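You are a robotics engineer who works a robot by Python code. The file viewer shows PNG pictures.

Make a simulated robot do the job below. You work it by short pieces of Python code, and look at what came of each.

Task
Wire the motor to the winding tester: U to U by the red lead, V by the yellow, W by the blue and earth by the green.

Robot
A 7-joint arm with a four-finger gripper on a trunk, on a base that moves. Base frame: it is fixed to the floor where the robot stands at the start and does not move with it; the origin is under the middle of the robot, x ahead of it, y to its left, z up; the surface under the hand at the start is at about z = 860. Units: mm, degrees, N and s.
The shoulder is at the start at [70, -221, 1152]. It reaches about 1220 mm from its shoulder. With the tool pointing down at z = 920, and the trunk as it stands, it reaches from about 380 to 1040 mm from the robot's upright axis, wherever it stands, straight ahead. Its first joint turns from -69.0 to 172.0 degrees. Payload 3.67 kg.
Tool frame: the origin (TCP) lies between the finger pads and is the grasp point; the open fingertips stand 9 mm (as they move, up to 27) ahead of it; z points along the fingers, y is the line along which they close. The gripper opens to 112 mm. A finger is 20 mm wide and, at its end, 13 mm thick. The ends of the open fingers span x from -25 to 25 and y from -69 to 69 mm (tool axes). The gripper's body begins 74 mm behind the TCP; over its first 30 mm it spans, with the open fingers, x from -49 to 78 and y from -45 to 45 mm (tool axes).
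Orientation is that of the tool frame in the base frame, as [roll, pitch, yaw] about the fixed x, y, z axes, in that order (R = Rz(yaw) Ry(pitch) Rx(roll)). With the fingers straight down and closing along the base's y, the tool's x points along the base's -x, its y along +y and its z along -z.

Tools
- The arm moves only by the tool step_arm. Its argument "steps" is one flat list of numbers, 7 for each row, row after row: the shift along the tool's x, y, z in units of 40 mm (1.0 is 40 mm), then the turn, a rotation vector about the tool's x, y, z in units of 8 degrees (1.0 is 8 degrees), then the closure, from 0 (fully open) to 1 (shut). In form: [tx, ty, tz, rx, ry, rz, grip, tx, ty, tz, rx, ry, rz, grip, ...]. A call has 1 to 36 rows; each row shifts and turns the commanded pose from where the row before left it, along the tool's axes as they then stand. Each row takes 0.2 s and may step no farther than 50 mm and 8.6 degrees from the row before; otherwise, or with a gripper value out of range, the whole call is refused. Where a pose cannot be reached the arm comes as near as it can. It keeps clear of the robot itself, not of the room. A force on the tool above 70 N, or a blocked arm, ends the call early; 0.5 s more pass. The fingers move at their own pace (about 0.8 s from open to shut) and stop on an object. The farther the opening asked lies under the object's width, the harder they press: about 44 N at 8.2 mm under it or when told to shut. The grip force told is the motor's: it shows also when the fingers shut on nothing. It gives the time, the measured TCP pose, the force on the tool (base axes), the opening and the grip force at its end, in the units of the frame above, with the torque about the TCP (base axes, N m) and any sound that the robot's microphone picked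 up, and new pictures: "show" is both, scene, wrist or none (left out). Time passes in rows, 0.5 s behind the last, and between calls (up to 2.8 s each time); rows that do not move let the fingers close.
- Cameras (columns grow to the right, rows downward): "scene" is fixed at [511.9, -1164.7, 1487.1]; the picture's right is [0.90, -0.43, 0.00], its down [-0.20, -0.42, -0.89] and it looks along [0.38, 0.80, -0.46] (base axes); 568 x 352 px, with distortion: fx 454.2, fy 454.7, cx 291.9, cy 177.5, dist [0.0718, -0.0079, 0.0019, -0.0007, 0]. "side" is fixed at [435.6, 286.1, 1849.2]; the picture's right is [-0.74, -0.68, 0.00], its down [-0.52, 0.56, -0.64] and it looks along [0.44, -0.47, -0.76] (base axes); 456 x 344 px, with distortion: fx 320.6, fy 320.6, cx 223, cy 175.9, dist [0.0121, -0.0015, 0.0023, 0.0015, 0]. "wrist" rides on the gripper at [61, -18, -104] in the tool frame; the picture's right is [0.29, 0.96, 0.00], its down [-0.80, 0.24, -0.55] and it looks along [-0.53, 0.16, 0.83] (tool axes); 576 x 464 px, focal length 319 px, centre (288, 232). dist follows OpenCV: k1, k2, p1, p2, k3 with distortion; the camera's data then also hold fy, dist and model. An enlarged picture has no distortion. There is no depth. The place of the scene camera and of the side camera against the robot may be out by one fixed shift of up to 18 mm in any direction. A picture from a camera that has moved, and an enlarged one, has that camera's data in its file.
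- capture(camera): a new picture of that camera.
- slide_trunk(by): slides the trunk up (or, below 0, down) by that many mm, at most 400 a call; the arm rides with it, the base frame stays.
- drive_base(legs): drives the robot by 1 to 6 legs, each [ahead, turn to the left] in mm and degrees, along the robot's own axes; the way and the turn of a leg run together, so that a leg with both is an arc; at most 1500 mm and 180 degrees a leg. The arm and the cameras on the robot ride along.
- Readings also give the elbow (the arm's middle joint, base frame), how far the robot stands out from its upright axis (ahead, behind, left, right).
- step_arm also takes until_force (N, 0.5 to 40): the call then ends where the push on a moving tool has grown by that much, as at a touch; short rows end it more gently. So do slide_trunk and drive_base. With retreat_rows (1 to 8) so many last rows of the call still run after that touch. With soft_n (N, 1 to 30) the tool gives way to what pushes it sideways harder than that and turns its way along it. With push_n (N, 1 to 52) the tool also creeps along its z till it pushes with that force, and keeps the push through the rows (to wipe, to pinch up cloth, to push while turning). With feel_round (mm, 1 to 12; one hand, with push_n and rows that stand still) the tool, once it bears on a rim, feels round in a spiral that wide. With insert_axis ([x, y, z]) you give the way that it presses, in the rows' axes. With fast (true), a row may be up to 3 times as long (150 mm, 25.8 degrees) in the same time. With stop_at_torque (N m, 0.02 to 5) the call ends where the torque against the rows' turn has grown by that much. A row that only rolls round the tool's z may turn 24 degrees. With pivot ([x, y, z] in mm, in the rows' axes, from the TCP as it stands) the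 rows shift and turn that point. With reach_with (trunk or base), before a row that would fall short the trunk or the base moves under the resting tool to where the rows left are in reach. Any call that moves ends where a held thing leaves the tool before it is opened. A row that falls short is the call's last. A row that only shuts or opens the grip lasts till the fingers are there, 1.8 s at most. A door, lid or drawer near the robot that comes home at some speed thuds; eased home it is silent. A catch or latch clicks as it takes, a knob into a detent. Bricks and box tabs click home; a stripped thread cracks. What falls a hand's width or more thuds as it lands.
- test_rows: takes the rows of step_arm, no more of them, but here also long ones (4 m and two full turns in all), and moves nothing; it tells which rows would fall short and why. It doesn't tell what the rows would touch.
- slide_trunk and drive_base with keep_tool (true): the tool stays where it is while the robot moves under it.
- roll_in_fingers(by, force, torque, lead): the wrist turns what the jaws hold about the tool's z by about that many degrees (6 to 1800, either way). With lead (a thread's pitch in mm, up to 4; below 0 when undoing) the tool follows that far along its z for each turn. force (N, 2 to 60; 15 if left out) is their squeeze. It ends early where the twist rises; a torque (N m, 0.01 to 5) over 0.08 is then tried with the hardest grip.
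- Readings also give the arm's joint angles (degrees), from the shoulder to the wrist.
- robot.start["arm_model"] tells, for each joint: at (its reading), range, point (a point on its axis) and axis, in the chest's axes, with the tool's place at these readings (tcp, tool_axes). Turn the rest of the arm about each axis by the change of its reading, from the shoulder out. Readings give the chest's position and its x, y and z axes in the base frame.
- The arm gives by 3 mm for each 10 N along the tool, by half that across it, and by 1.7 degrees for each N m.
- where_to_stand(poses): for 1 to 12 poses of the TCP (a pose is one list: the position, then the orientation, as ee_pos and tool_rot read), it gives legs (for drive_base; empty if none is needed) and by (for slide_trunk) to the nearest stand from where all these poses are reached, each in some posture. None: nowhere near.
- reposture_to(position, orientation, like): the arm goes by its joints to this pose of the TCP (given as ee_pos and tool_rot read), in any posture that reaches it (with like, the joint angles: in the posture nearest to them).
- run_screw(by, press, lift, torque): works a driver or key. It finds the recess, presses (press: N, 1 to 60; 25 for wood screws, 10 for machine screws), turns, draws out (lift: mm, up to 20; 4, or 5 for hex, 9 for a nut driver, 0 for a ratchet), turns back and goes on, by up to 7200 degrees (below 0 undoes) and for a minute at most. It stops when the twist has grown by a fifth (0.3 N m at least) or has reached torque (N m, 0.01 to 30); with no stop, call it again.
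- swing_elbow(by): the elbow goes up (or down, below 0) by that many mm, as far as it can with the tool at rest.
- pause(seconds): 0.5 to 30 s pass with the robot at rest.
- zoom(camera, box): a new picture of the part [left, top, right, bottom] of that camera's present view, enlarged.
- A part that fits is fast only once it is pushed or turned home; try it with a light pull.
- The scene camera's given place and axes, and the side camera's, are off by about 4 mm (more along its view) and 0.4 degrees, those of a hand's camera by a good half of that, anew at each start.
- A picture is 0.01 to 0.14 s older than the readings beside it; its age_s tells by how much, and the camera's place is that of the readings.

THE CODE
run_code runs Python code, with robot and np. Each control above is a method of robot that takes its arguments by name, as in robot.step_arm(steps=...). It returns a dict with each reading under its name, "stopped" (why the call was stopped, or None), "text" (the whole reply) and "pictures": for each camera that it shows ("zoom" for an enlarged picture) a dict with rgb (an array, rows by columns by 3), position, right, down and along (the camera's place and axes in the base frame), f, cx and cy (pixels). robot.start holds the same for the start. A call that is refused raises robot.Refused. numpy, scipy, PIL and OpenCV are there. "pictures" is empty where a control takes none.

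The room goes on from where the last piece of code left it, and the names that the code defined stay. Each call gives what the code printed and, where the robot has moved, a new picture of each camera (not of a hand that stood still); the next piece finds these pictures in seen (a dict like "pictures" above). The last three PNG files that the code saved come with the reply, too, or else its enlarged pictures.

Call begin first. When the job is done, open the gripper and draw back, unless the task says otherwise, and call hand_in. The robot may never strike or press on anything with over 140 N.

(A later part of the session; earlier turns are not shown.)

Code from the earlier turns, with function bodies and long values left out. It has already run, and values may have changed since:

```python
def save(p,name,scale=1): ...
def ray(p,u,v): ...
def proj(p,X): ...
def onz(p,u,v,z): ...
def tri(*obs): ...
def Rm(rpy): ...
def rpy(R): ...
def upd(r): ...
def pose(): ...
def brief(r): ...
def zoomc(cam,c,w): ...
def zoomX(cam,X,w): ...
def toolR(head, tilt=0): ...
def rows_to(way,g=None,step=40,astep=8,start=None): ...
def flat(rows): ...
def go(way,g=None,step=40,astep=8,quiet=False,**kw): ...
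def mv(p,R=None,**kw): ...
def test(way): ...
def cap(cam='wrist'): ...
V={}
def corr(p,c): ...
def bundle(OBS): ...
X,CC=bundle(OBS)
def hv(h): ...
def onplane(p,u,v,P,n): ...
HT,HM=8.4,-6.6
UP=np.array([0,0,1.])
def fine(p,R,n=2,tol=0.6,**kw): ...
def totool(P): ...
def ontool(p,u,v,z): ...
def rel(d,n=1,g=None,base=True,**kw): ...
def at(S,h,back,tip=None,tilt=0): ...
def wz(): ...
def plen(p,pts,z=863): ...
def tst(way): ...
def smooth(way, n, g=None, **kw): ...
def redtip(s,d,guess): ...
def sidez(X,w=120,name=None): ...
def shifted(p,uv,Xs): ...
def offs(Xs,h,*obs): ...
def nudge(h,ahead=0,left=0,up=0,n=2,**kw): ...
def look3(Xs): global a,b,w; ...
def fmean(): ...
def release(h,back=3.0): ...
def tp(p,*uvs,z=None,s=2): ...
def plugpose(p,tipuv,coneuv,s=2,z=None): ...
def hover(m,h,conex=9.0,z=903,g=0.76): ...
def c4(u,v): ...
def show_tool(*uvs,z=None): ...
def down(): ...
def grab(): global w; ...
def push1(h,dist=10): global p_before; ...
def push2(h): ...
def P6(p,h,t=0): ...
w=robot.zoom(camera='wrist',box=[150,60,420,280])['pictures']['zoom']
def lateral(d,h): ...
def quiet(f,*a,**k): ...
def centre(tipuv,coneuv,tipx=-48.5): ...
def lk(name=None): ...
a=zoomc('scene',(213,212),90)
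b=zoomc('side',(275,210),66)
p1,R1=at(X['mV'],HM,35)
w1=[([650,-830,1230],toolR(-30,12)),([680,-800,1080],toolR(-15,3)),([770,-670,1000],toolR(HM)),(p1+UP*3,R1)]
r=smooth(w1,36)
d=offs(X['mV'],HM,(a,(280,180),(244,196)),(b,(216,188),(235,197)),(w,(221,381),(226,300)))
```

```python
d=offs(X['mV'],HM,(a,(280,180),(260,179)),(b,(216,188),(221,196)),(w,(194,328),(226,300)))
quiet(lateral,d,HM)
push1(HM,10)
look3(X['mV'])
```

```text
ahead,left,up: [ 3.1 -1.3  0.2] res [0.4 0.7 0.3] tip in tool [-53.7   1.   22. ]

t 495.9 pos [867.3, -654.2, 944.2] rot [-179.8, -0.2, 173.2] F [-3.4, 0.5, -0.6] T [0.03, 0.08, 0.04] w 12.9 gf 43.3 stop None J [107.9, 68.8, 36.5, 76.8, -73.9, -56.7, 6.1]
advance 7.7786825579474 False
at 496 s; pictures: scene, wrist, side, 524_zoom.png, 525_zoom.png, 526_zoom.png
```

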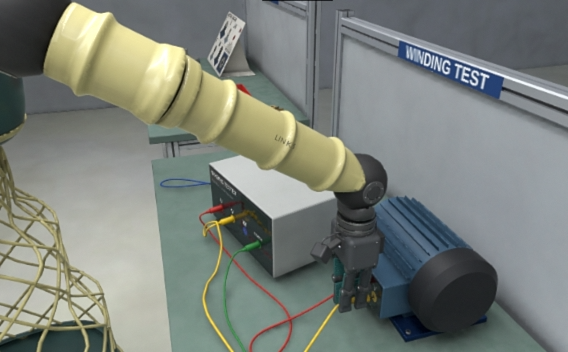

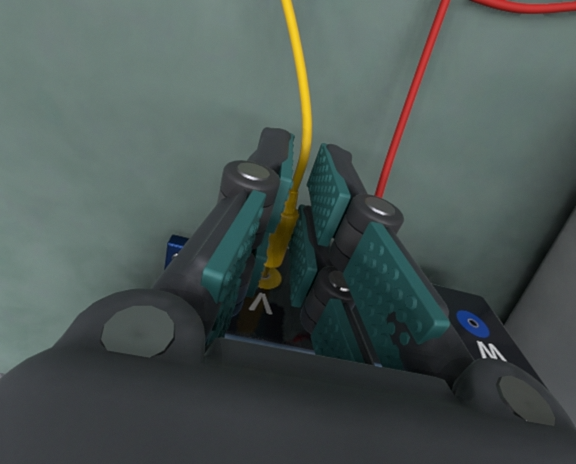

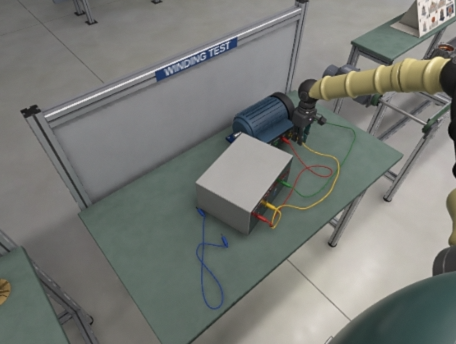

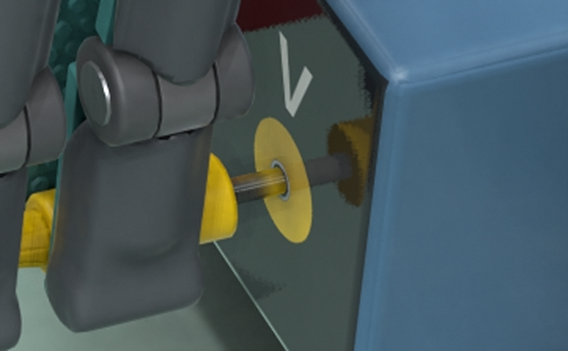

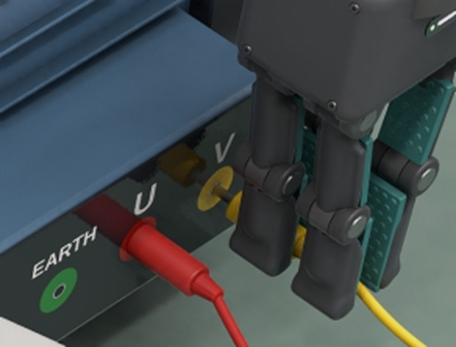

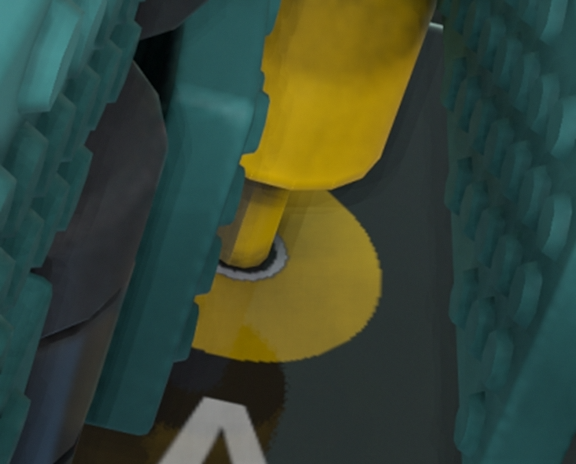

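```python
ok=quiet(push2,HM)
if ok:
    quiet(release,HM)
    a=zoomX('scene',X['mV'],60);save(a,'a.png')
    w1=[([820,-640,1110],None),([780,-300,1120],None),([760,-60,1100],toolR(-15)),([770,-50,1010],toolR(-15))]
    print(tst(w1));r=go(w1,g=0.3);print(r['elbow']);rel([0,0,0],n=3)
    V['c']=cap();save(V['c'],'c.png',2)
```

```text
advance 13.3 F 8.7 False
advance 16.7 F 8.9 : snap
advance 17.2 F 14.0 False
axial -13.3 [ 876.5 -656.7  943.4]
axial -8.5 [ 876.5 -656.5  943.3]
axial -3.9 [ 876.4 -656.6  943.1]
axial -0.8 [ 876.4 -656.6  943. ]
axial 2.5 [ 876.3 -656.6  942.9]
every row is in reach
t 513.2 pos [772.1, -49.0, 1011.2] rot [-179.9, -0.2, 165.0] F [0.2, -0.1, 0.4] T [-0.02, 0.03, -0.01] w 78.3 gf 0.0 stop None J [110.3, 38.1, 45.2, 123.9, -93.7, -55.0, 94.6]
[664.4, -426.5, 1507.5]
t 513.9 pos [772.2, -48.9, 1011.1] rot [-179.9, -0.2, 165.0] F [0.6, -0.8, 0.3] T [0.0, -0.01, 0.02] w 78.3 gf 0.0 stop None J [110.3, 38.1, 45.2, 123.9, -93.7, -55.0, 94.6]
at 514 s; pictures: scene, wrist, side, a.png, c.png
```

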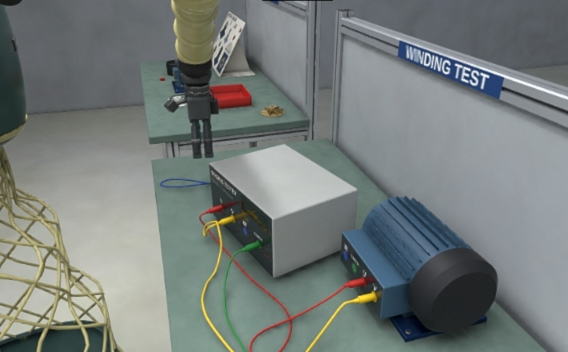

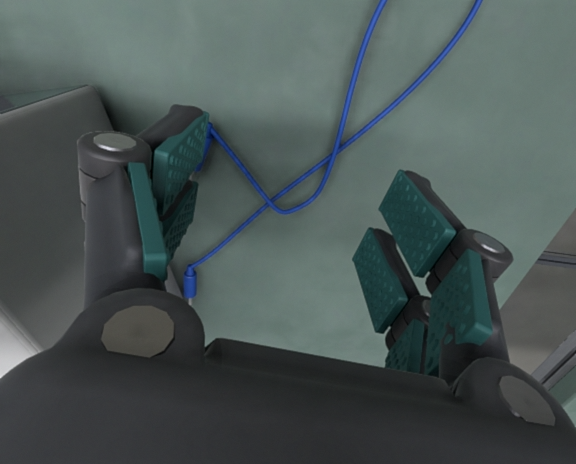

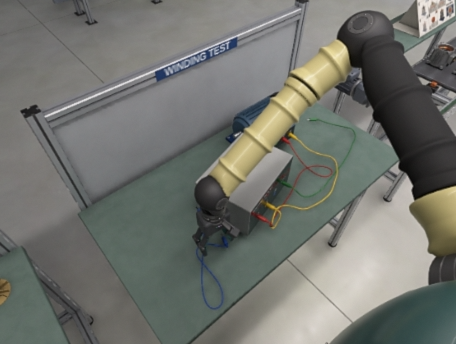

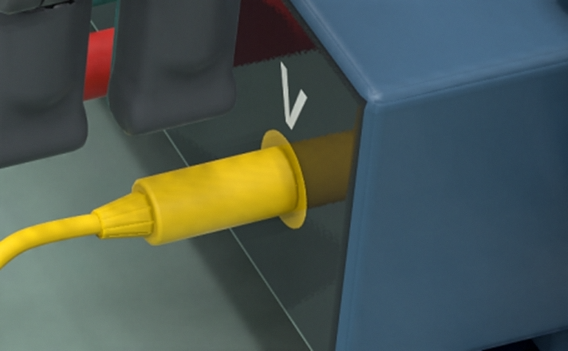

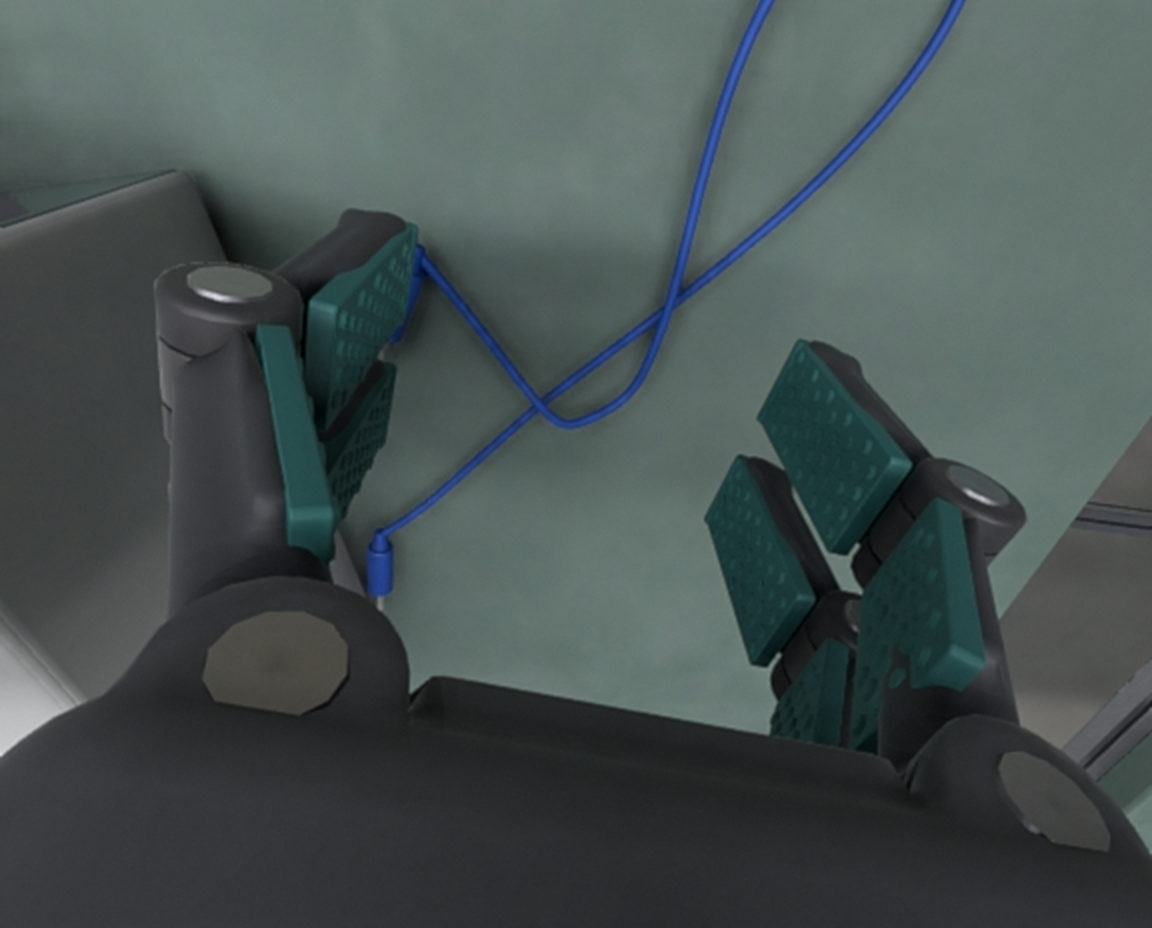

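```python
pts=tp(V['c'],(384,534),(440,492),(490,446),(541,405),(670,303),z=863);print(pts)
d=pts[1]-pts[2];h=np.degrees(np.arctan2(d[1],d[0]));pg=pts[2]*0.62+pts[1]*0.38;print(h,pg)
wall=lambda P:(np.array(P)[:2]-np.array([746,-191]))@hv(HT+90)[:2]
print('wall dist',wall(pg))
w1=[([pg[0]-15,pg[1]+15,1020],toolR(h)),([pg[0],pg[1],1000],None),([pg[0],pg[1],905],None)]
print(tst(w1))
r=go(w1[:2],g=0.8);r=go(w1[2:],step=10,until_force=6);print(r['elbow']);rel([0,0,0],n=2)
V['a']=cap();save(V['a']['rgb'][100:340,170:430],'a.png',4)
```

```text
[array([ 920.1, -144.7,  863. ]), array([ 892.7, -113.8,  863. ]), array([865.5, -88.2, 863. ]), array([843.2, -64.5, 863. ]), array([794.9, -12.1, 863. ])]
-43.2448828213764 [875.8 -97.9 863. ]
wall dist 73.09011017104719
every row is in reach
t 515.5 pos [873.9, -97.8, 1000.1] rot [-180.0, 0.0, 136.9] F [-0.1, -0.3, 0.2] T [0.01, 0.0, -0.03] w 22.5 gf 0.1 stop None J [107.7, 39.5, 46.4, 110.1, -87.0, -55.5, 106.7]
t 519.9 pos [875.1, -100.1, 904.7] rot [-180.0, 0.0, 136.9] F [-0.6, 0.8, -0.2] T [-0.03, -0.03, -0.03] w 22.5 gf 0.2 stop None J [100.5, 36.3, 43.9, 105.5, -92.1, -49.6, 108.7]
[690.9, -417.8, 1436.8]
t 520.3 pos [875.2, -100.1, 904.9] rot [-180.0, 0.1, 136.9] F [0.2, -0.5, -0.2] T [-0.01, 0.0, 0.0] w 22.5 gf 0.0 stop None J [100.5, 36.3, 43.9, 105.5, -92.1, -49.6, 108.7]
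at 520 s; pictures: scene, wrist, side, a.png
```

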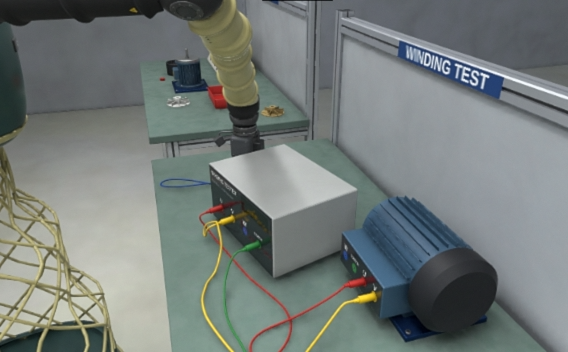

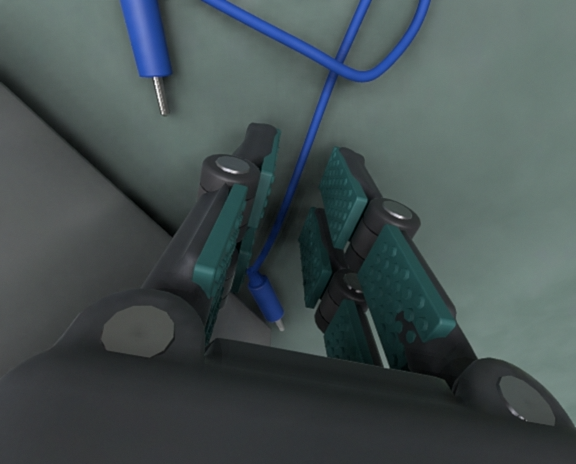

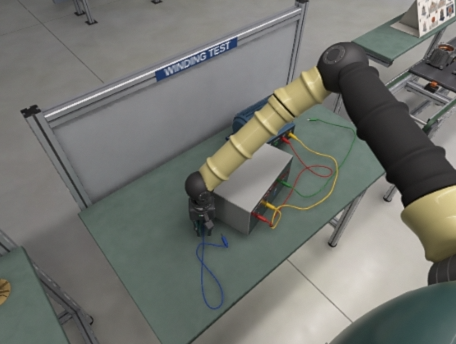

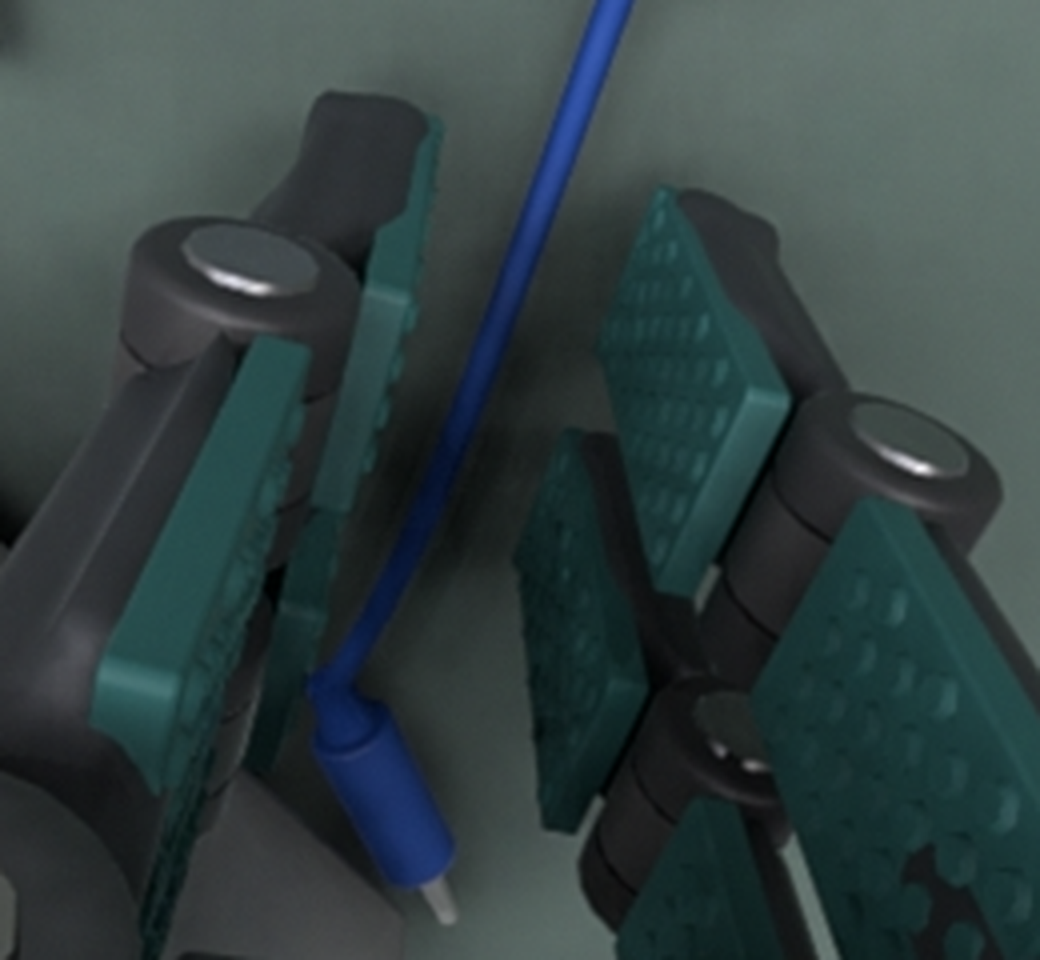

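```python
rel([0,0,893.5-pose()[0][2]],n=2);rel([0,0,-10],n=8,until_force=4);rel([0,0,0.8])
rel([0,0,0],g=1.0);rel([0,0,4],n=2)
w=robot.zoom(camera='wrist',box=[205,125,385,341])['pictures']['zoom']
smooth([([878,-60,894],toolR(-40)),([900,50,894],toolR(-15))],16)
```

```text
t 521.2 pos [875.2, -100.1, 893.2] rot [-180.0, 0.1, 136.9] F [0.9, -0.2, 0.8] T [0.02, 0.03, 0.02] w 22.5 gf 0.1 stop None J [99.7, 35.8, 43.5, 104.7, -92.6, -48.7, 108.9]
t 523.2 pos [876.4, -99.3, 886.6] rot [-180.0, 0.0, 136.9] F [0.5, 0.1, 1.2] T [0.03, 0.0, 0.01] w 22.5 gf 0.0 stop stopped in row 8: the force on the tool changed by as much as was asked; the commanded pose now lies on the row's line, as far along as the tool got J [99.3, 35.5, 43.2, 104.3, -92.6, -48.2, 108.8]
t 523.7 pos [875.5, -98.9, 887.7] rot [-180.0, 0.1, 136.9] F [-0.1, -0.1, 0.2] T [-0.02, 0.0, 0.01] w 22.5 gf 0.0 stop None J [99.4, 35.5, 43.2, 104.4, -92.7, -48.3, 109.0]
t 524.3 pos [875.8, -98.5, 887.5] rot [-180.0, 0.0, 136.9] F [0.1, 0.7, 0.5] T [0.01, 0.03, -0.01] w 3.7 gf 45.5 stop None J [99.4, 35.4, 43.2, 104.3, -92.6, -48.2, 108.9]
t 525.5 pos [874.8, -97.7, 892.4] rot [-180.0, 0.0, 136.9] F [0.3, 0.4, 0.5] T [-0.02, 0.02, 0.03] w 3.1 gf 43.5 stop None J [99.9, 35.6, 43.2, 104.7, -92.4, -48.4, 109.0]
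t 529.1 pos [902.6, 47.8, 894.5] rot [179.8, -0.2, 164.9] F [1.2, 0.2, -0.2] T [-0.01, -0.01, 0.01] w 3.1 gf 43.8 stop None J [96.2, 21.9, 48.9, 97.5, -88.3, -50.7, 87.0]
at 529 s; pictures: scene, wrist, side, 562_zoom.png
```

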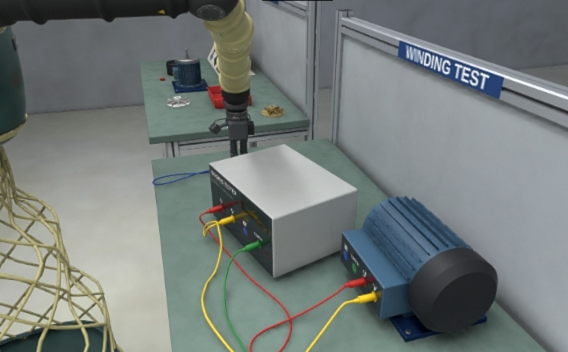

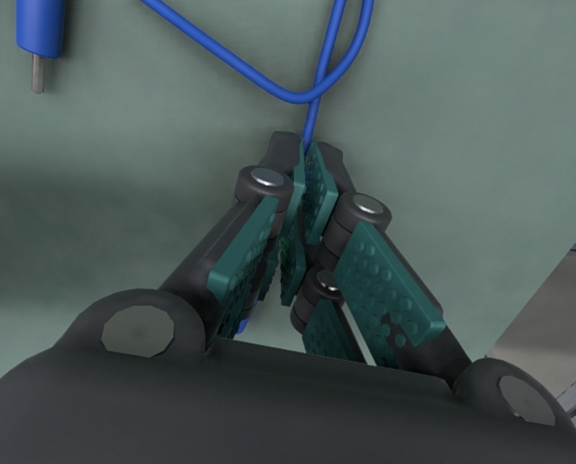

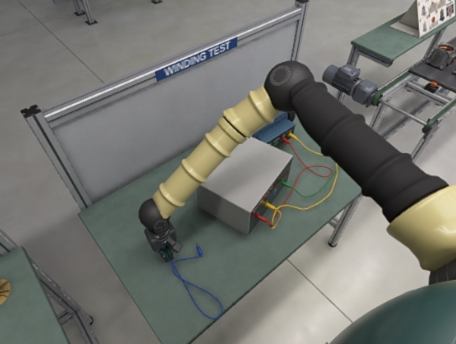

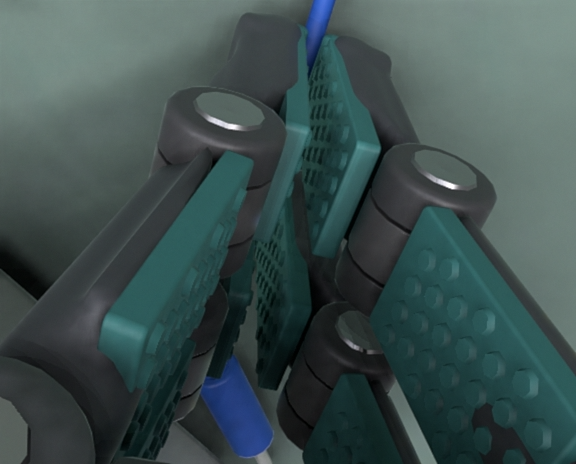

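```python
smooth([([995,45,893],toolR(-10))],12)
rel([0,0,-3],n=2);rel([0,0,0],g=0.8);rel([0,0,0],n=2)
go([([990,45,960],None),([900,10,1010],toolR(-15))]);go([(None,None)],g=0.0);rel([0,0,0],n=3)
V['c']=cap();save(V['c'],'c.png',2)
```

```text
t 532.0 pos [993.7, 46.5, 893.3] rot [-180.0, 0.1, 169.8] F [0.0, -0.6, 0.3] T [0.03, 0.04, -0.01] w 3.1 gf 44.1 stop None J [93.9, 19.3, 52.0, 83.8, -81.2, -54.1, 69.8]
t 533.0 pos [993.2, 43.9, 890.5] rot [-180.0, 0.2, 169.7] F [0.4, -0.8, 0.1] T [-0.02, -0.02, 0.03] w 3.1 gf 44.1 stop None J [93.7, 19.2, 51.9, 83.5, -81.2, -53.9, 69.7]
t 533.5 pos [993.5, 43.6, 890.1] rot [-180.0, 0.2, 170.2] F [0.3, 0.1, -0.1] T [-0.01, -0.01, 0.04] w 22.0 gf 0.0 stop None J [93.6, 19.2, 51.9, 83.5, -81.1, -53.9, 69.1]
t 534.0 pos [993.4, 43.6, 890.2] rot [-180.0, 0.2, 170.2] F [-0.2, 0.1, -0.1] T [0.03, -0.04, -0.01] w 22.0 gf 0.0 stop None J [93.6, 19.2, 51.9, 83.5, -81.1, -53.9, 69.1]
t 535.5 pos [901.7, 10.4, 1011.5] rot [180.0, 0.2, 164.8] F [-0.1, 0.1, -0.3] T [0.0, 0.01, -0.01] w 22.0 gf 0.0 stop None J [106.2, 28.3, 50.5, 104.8, -82.8, -56.4, 83.5]
t 536.4 pos [901.3, 10.6, 1011.8] rot [180.0, 0.0, 165.0] F [0.9, 0.4, 0.1] T [0.02, -0.01, 0.0] w 112.0 gf 0.2 stop None J [106.3, 28.3, 50.4, 104.8, -82.5, -56.3, 83.4]
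t 537.1 pos [901.9, 10.4, 1011.2] rot [-179.9, 0.0, 165.0] F [0.1, 1.5, -0.7] T [-0.02, -0.04, 0.01] w 112.0 gf 0.0 stop None J [106.2, 28.3, 50.4, 104.8, -82.5, -56.3, 83.4]
at 537 s; pictures: scene, wrist, side, c.png
```

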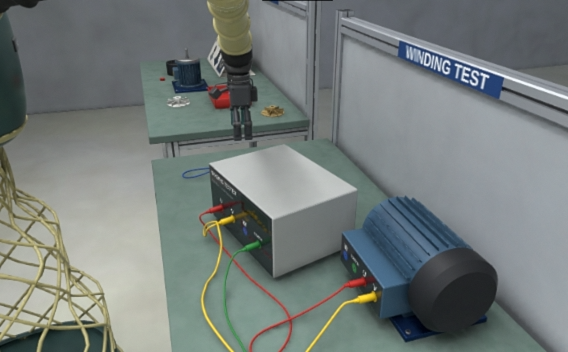

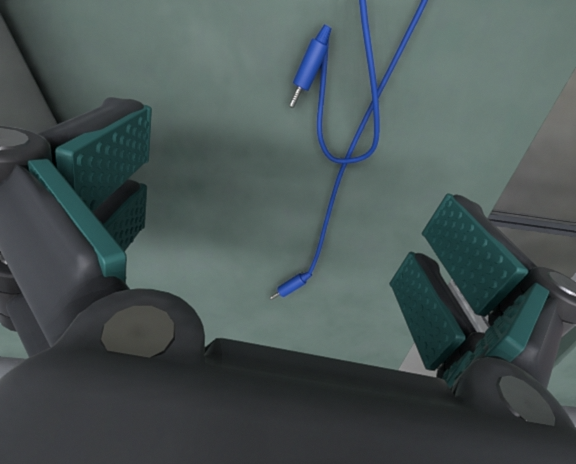

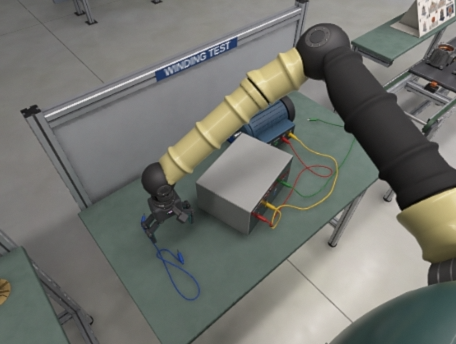

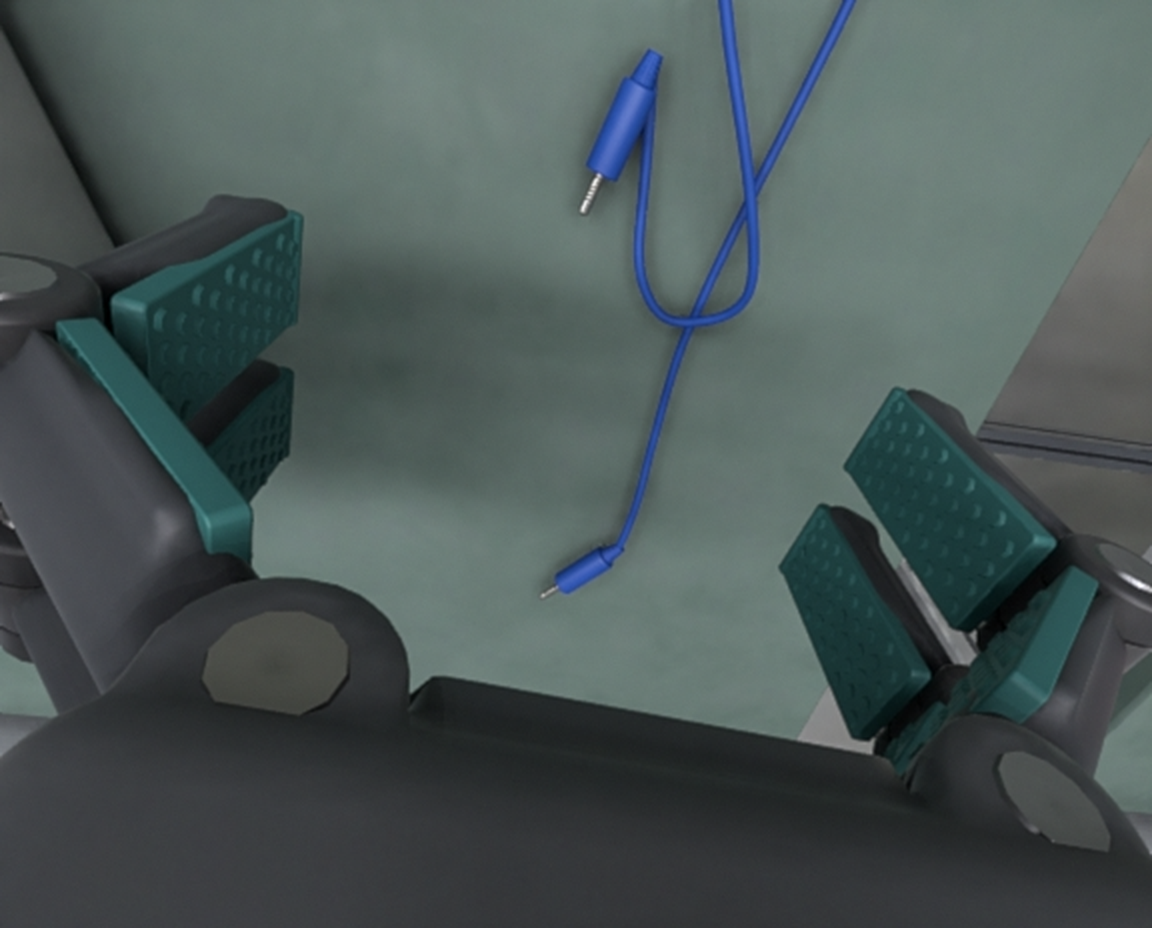

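```python
m,h=plugpose(V['c'],(541,596),(621,547))
pg=m+hv(h)*(5-27.5)
w1=[([pg[0]-5,pg[1]+5,935],toolR(h))];print(tst(w1))
go(w1,g=0.6);rel([0,0,0],n=2)
V['a']=cap();save(V['a'],'a.png',2)
```

```text
mid [1070.   15.  868.] len 54.2 head -48.6
every row is in reach
t 538.7 pos [1048.7, 39.4, 934.6] rot [179.8, -0.2, 131.3] F [-0.8, 0.2, -0.4] T [0.0, -0.03, -0.01] w 45.0 gf 0.0 stop None J [95.5, 17.3, 52.1, 75.9, -73.6, -56.5, 99.6]
t 539.2 pos [1048.6, 41.6, 934.1] rot [179.8, -0.1, 131.4] F [-0.4, 0.1, 0.1] T [0.01, 0.01, -0.01] w 45.0 gf 0.1 stop None J [95.4, 17.2, 52.1, 75.8, -73.7, -56.4, 99.6]
at 539 s; pictures: scene, wrist, side, a.png
```

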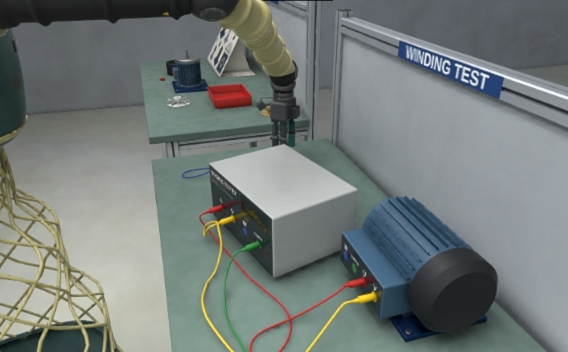

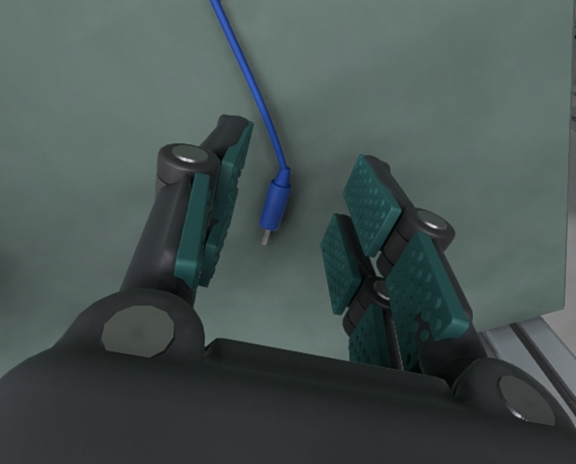

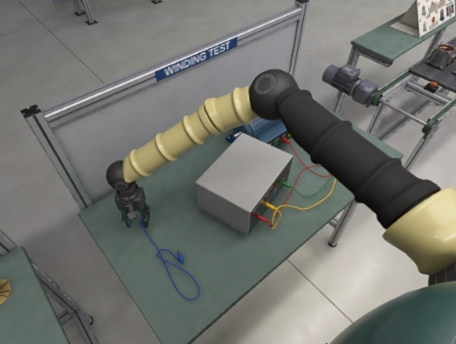

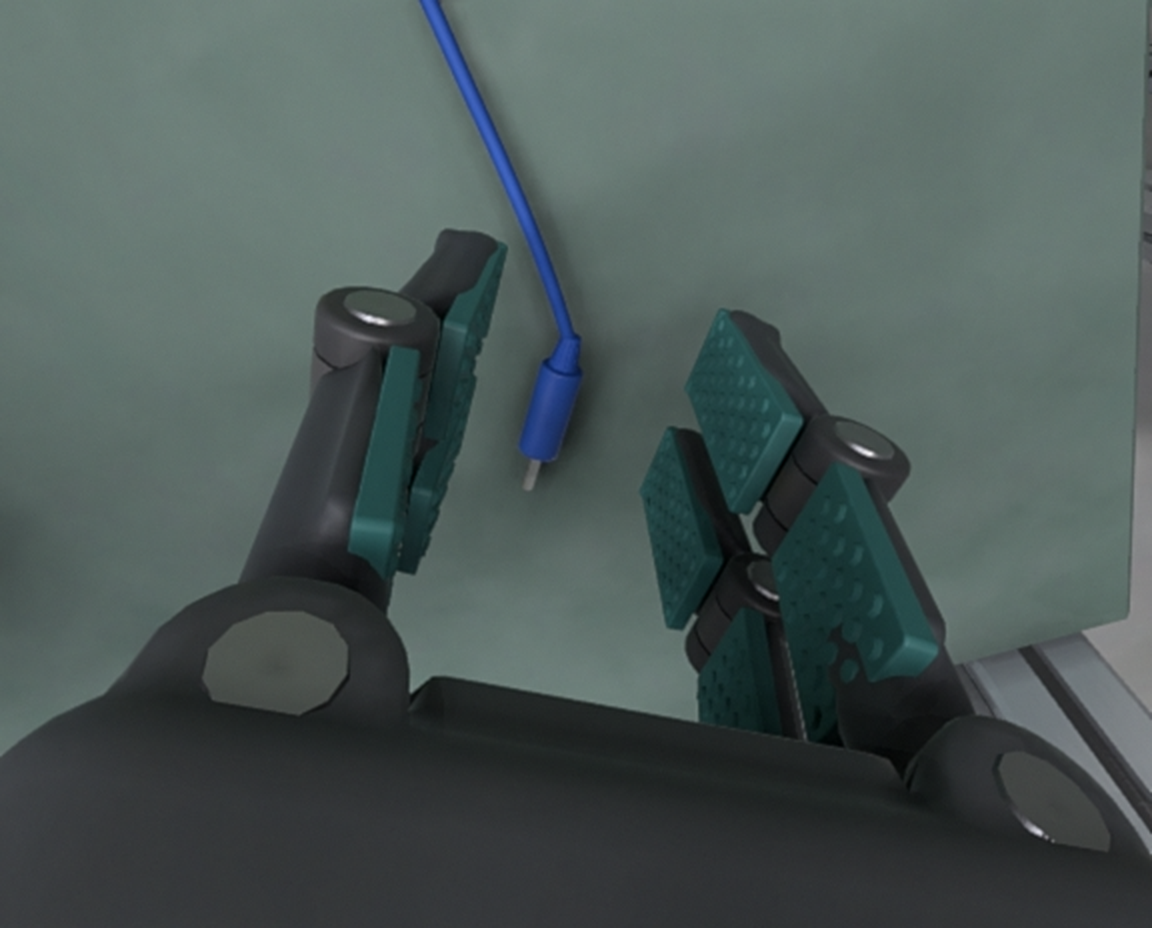

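```python
m,h=plugpose(V['a'],(527,489),(571,338))
quiet(hover,m,h,conex=7.5,g=0.66)
```

```text
mid [1072.6   15.2  868. ] len 54.3 head -47.5
at 542 s; pictures: scene, wrist, side, a.png
```

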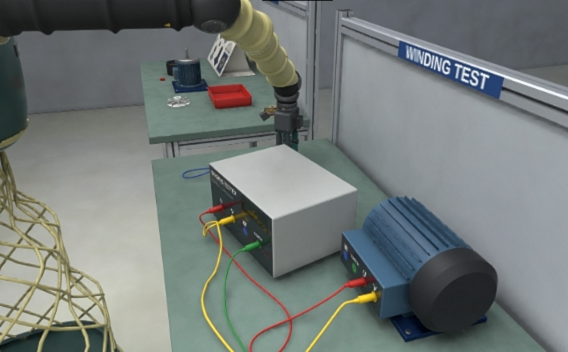

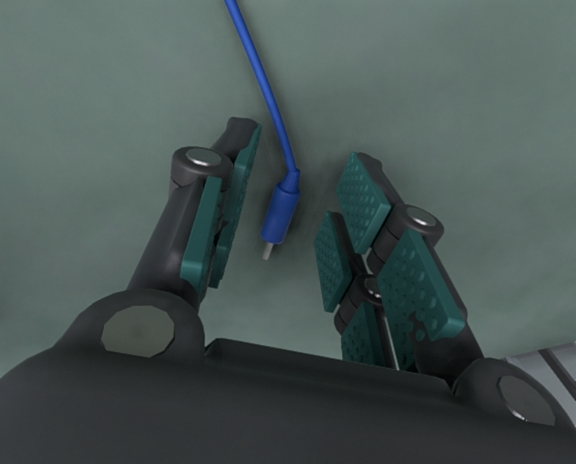

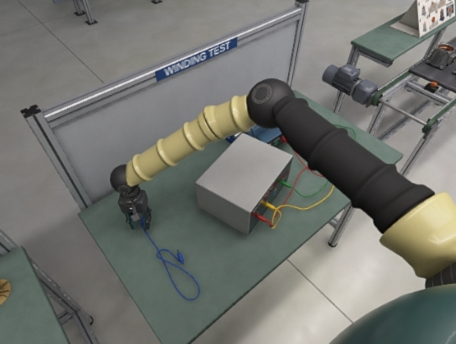

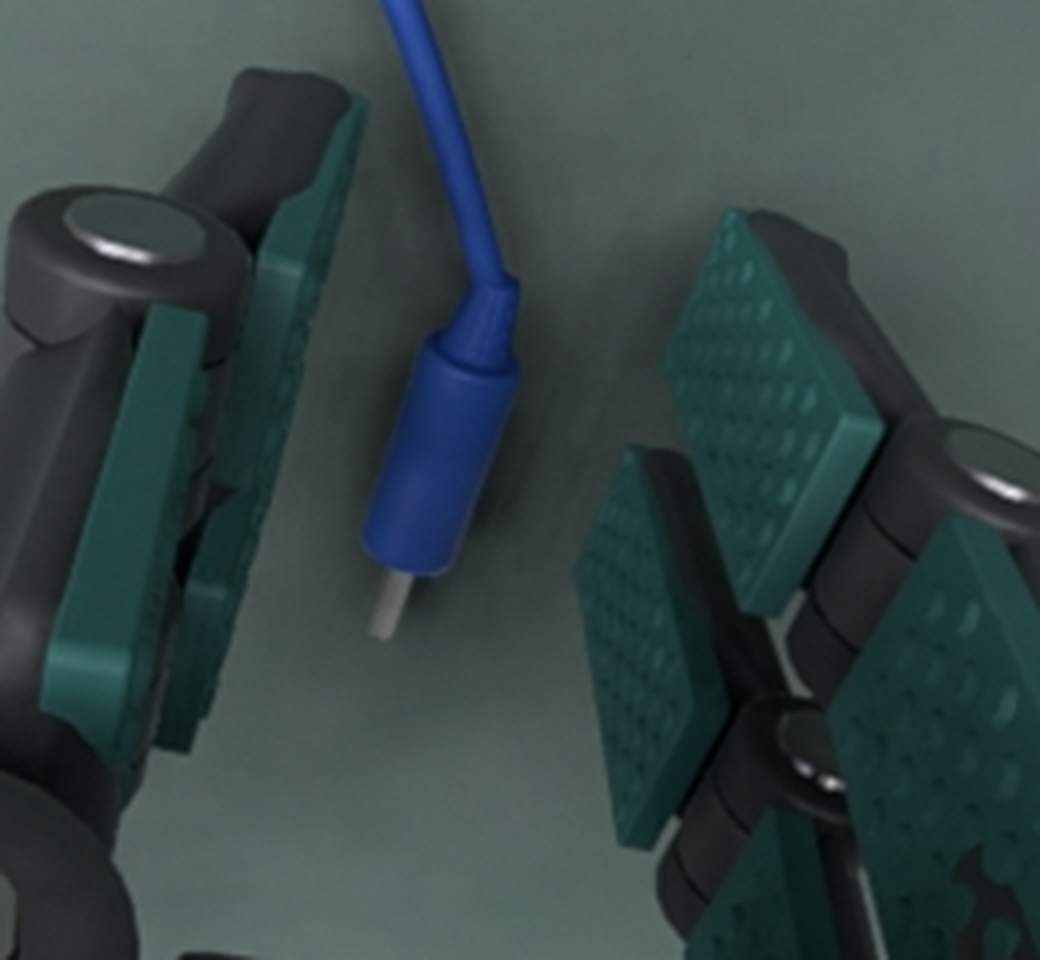

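```python
centre((382,631),(500,284),tipx=-48);quiet(down);rel([0,0,0.8]);r=grab()
w1=[([1060,60,1150],toolR(-25)),([1060,30,1400],toolR(-10,5))]
print(tst(w1+[([1060,20,1560],toolR(-5,10))]));smooth(w1,28);b1=zoomc('side',(185,255),160)
```

```text
tip [-48.1  -0.1  35.7] cone [ 5.3  0.2 35.7] skew -0.3729890018767769
t 542.1 pos [1058.5, 29.6, 902.3] rot [179.9, -0.1, 132.7] F [-1.0, 0.4, 1.0] T [0.02, 0.01, 0.01] w 37.7 gf 0.1 stop None J [94.0, 16.8, 51.2, 73.4, -73.3, -55.5, 96.5]
t 545.4 pos [1058.3, 28.5, 886.3] rot [180.0, -0.1, 132.6] F [-0.4, 0.7, 0.7] T [0.01, 0.03, -0.04] w 37.7 gf 0.0 stop stopped in row 8: the force on the tool changed by as much as was asked; the commanded pose now lies on the row's line, as far along as the tool got J [93.0, 16.2, 50.5, 72.3, -73.2, -54.6, 96.1]
t 546.5 pos [1056.9, 29.9, 889.3] rot [179.9, 0.1, 132.7] F [-0.2, -0.1, 0.1] T [0.0, 0.0, 0.02] w 37.7 gf 0.0 stop None J [93.2, 16.3, 50.4, 72.6, -73.2, -54.5, 96.3]
t 547.0 pos [1057.1, 29.6, 889.0] rot [179.9, 0.0, 132.7] F [-0.7, -0.4, 0.7] T [-0.03, 0.0, -0.02] w 12.8 gf 44.0 stop None J [93.1, 16.3, 50.5, 72.6, -73.2, -54.5, 96.2]
t 548.8 pos [1056.6, 30.5, 923.9] rot [179.9, 0.0, 132.7] F [-0.6, 0.2, -0.2] T [0.01, -0.01, 0.0] w 12.8 gf 43.9 stop None J [96.2, 16.9, 50.2, 74.9, -71.8, -55.6, 96.6]
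every row is in reach
t 554.6 pos [1059.5, 27.7, 1399.3] rot [180.0, 5.0, 169.7] F [-0.5, -0.9, -0.4] T [0.0, 0.03, -0.02] w 12.8 gf 43.7 stop None J [122.9, 22.0, 64.3, 76.9, -62.0, -83.7, 56.7]
at 555 s; pictures: scene, wrist, side, 591_zoom.png, 594_zoom.png
```

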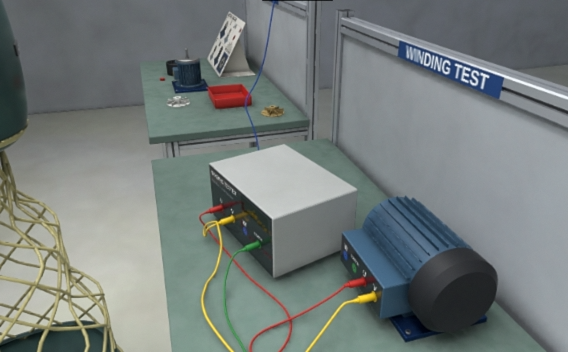

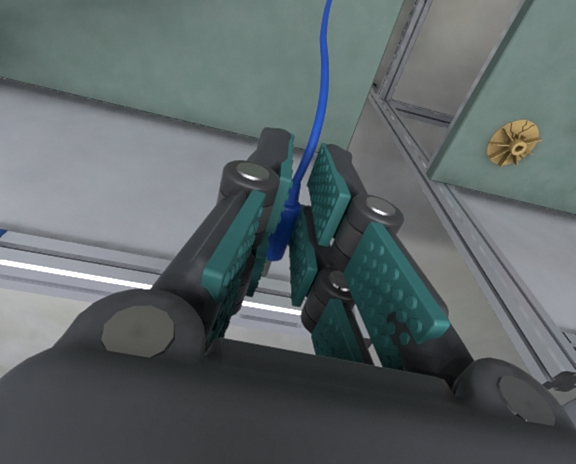

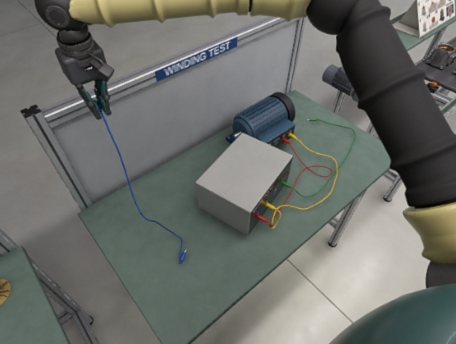

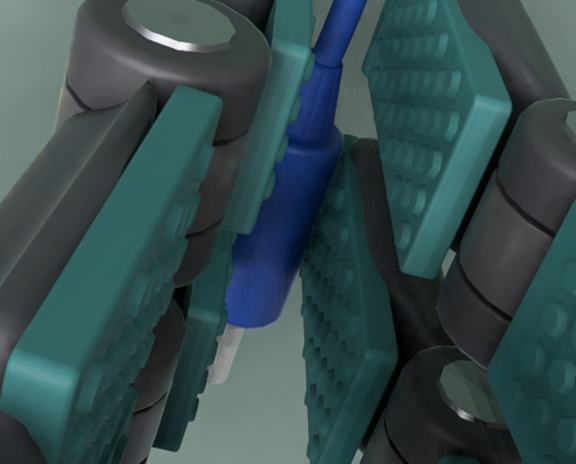

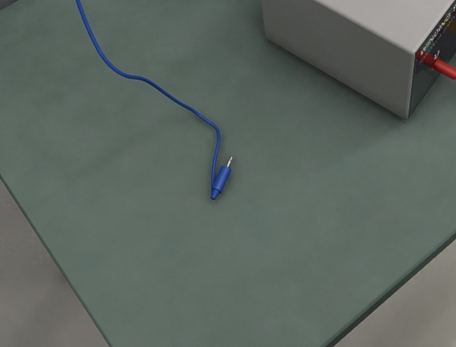

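```python
c=onz(b1,213,197,866);t=onz(b1,232,157,866);print(c,t)
w1=[([960,50,1500],toolR(-10,5)),([865,55,1545],toolR(-15,8))]
w2=[([825,110,1490],toolR(-20,8)),([790,110,1420],toolR(-15,5))]
print(tst(w1+w2+[([770,0,1320],toolR(-10,0)),([740,-200,1150],toolR(0,0))]))
smooth(w1,24);b1=zoomc('side',(195,255),160)
smooth(w2,20);b2=zoomc('side',(195,255),160)
```

```text
[849.   45.6 866. ] [869.8  -3.6 866. ]
every row is in reach
t 560.0 pos [864.9, 57.0, 1545.4] rot [-179.8, 7.9, 165.0] F [0.5, -0.4, -1.1] T [0.01, 0.02, 0.02] w 12.8 gf 43.8 stop None J [139.6, 28.0, 69.4, 97.1, -54.7, -89.5, 75.5]
t 565.3 pos [790.5, 110.5, 1420.6] rot [-179.9, 5.4, 164.9] F [0.2, 0.4, -0.2] T [0.02, 0.0, 0.0] w 12.8 gf 43.5 stop None J [136.9, 26.6, 68.1, 112.2, -56.1, -78.1, 88.5]
at 565 s; pictures: scene, wrist, side, 598_zoom.png, 600_zoom.png
```

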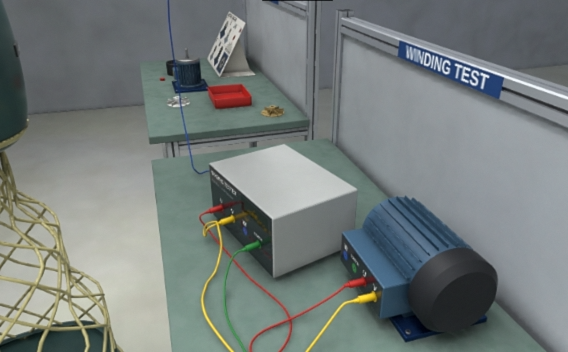

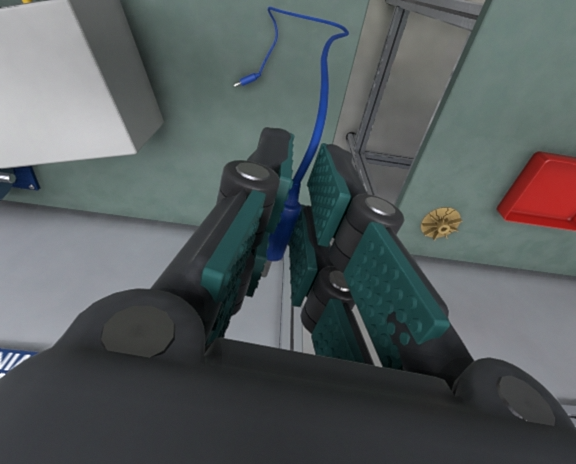

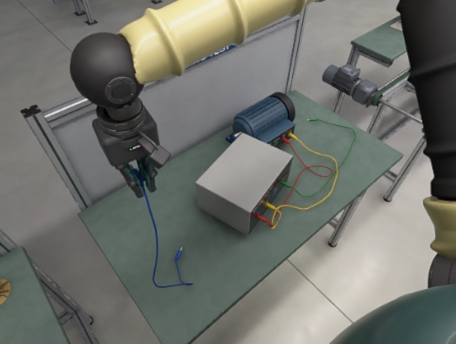

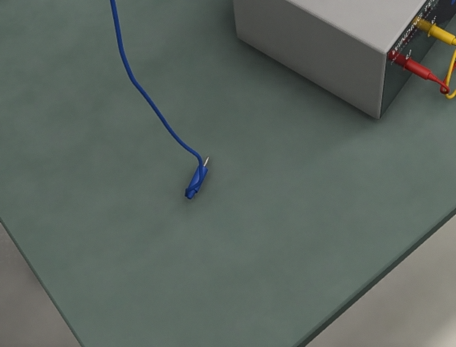

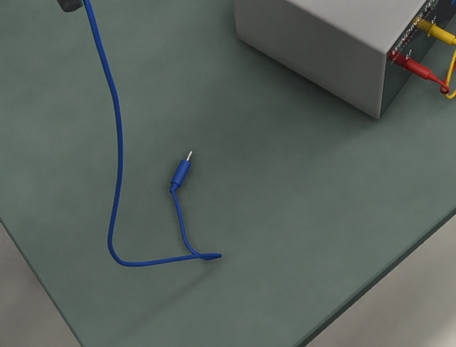

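```python
TIP=np.array([-48,0,22.0])
p1,R1=at(X['tW'],HT,25)
w1=[([780,0,1320],toolR(-10,0)),([740,-170,1170],toolR(0,0)),([700,-330,1080],toolR(HT))]
w2=[(p1+UP*60,R1),(p1+UP*2,R1)]
print(tst(w1+w2));r=smooth(w1,26);b1=zoomc('side',(225,240),170);r=smooth(w2,16);print(r['elbow'])
rel([0,0,0],n=3)
quiet(fine,*at(X['tW'],HT,10),n=1)
rel([0,0,0],n=2)
look3(X['tW'])
```

```text
every row is in reach
t 571.2 pos [701.9, -329.9, 1077.2] rot [179.7, -0.1, -171.2] F [1.0, 0.0, -0.3] T [0.06, -0.01, -0.02] w 12.8 gf 44.4 stop None J [129.2, 82.4, 38.6, 129.8, -94.1, -77.3, 35.9]
t 574.7 pos [699.2, -376.8, 945.7] rot [179.9, 0.2, -171.6] F [0.2, 0.6, 0.7] T [-0.01, -0.02, 0.0] w 12.8 gf 43.8 stop None J [120.0, 80.8, 30.8, 122.8, -103.1, -62.6, 33.5]
[360.3, -632.0, 1396.2]
t 575.3 pos [698.9, -376.8, 946.0] rot [179.9, 0.2, -171.6] F [-0.2, 0.0, -0.3] T [0.0, 0.0, -0.03] w 12.8 gf 43.3 stop None J [120.0, 80.9, 30.8, 122.8, -103.1, -62.6, 33.5]

t 579.0 pos [714.7, -374.9, 943.3] rot [179.8, -0.3, -171.7] F [0.2, 0.5, 0.4] T [-0.01, 0.0, 0.02] w 12.8 gf 43.9 stop None J [118.8, 77.0, 30.0, 120.5, -101.3, -59.6, 34.0]
at 579 s; pictures: scene, wrist, side, 610_zoom.png, 611_zoom.png, 612_zoom.png
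```

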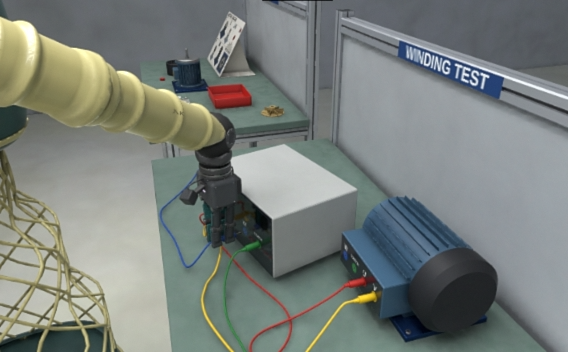

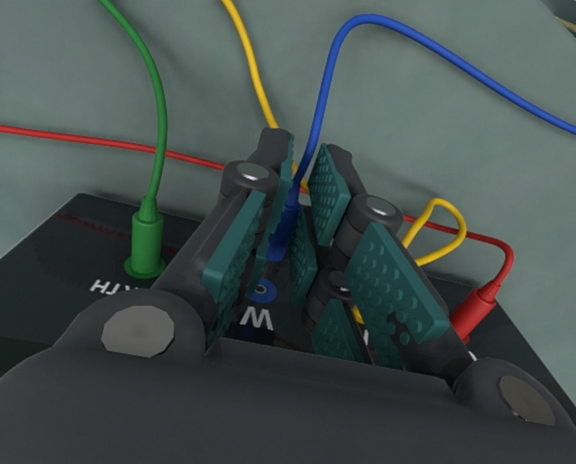

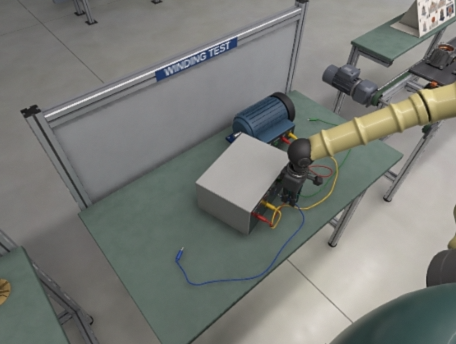

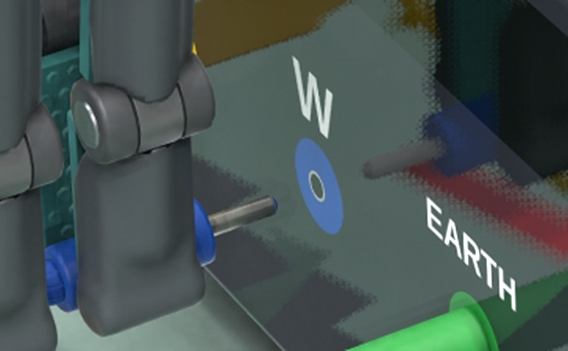

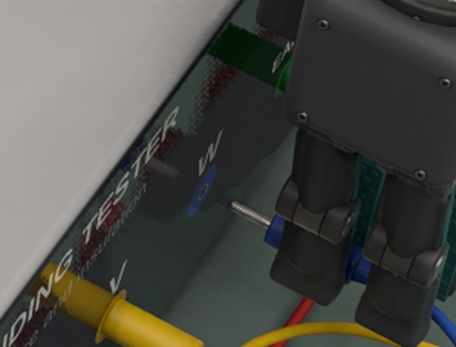

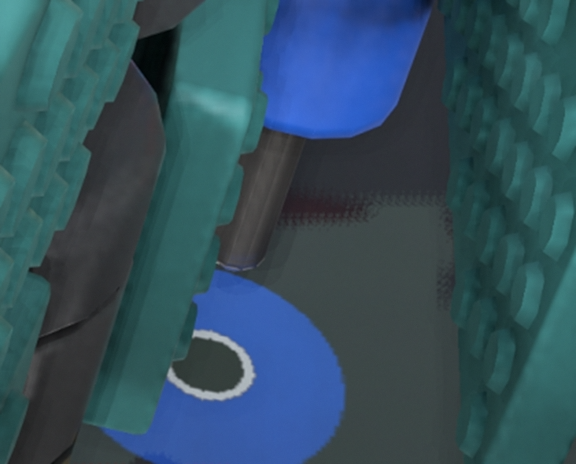

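```python
d=offs(X['tW'],HT,(a,(317,186),(274,205)),(b,(203,191),(230,204)),(w,(209,365),(242,256)))
rel(d-hv(HT)*3,n=3);rel([0,0,0],n=2)
look3(X['tW'])
```

```text
ahead,left,up: [9.5 0.4 0.3] res [0.2 0.2 0.2] tip in tool [-48.3   0.5  21.4]
t 580.1 pos [721.3, -372.6, 944.2] rot [179.8, -0.3, -171.7] F [-0.1, 0.1, 0.2] T [-0.03, 0.02, 0.02] w 12.8 gf 43.5 stop None J [118.4, 75.9, 30.2, 120.0, -100.7, -59.0, 34.2]
t 580.6 pos [721.1, -373.4, 944.9] rot [179.8, -0.3, -171.7] F [0.6, 0.1, 0.5] T [-0.01, -0.01, -0.04] w 12.8 gf 44.5 stop None J [118.5, 76.0, 30.2, 120.0, -100.7, -59.1, 34.2]
at 581 s; pictures: scene, wrist, side, 616_zoom.png, 617_zoom.png, 618_zoom.png
```

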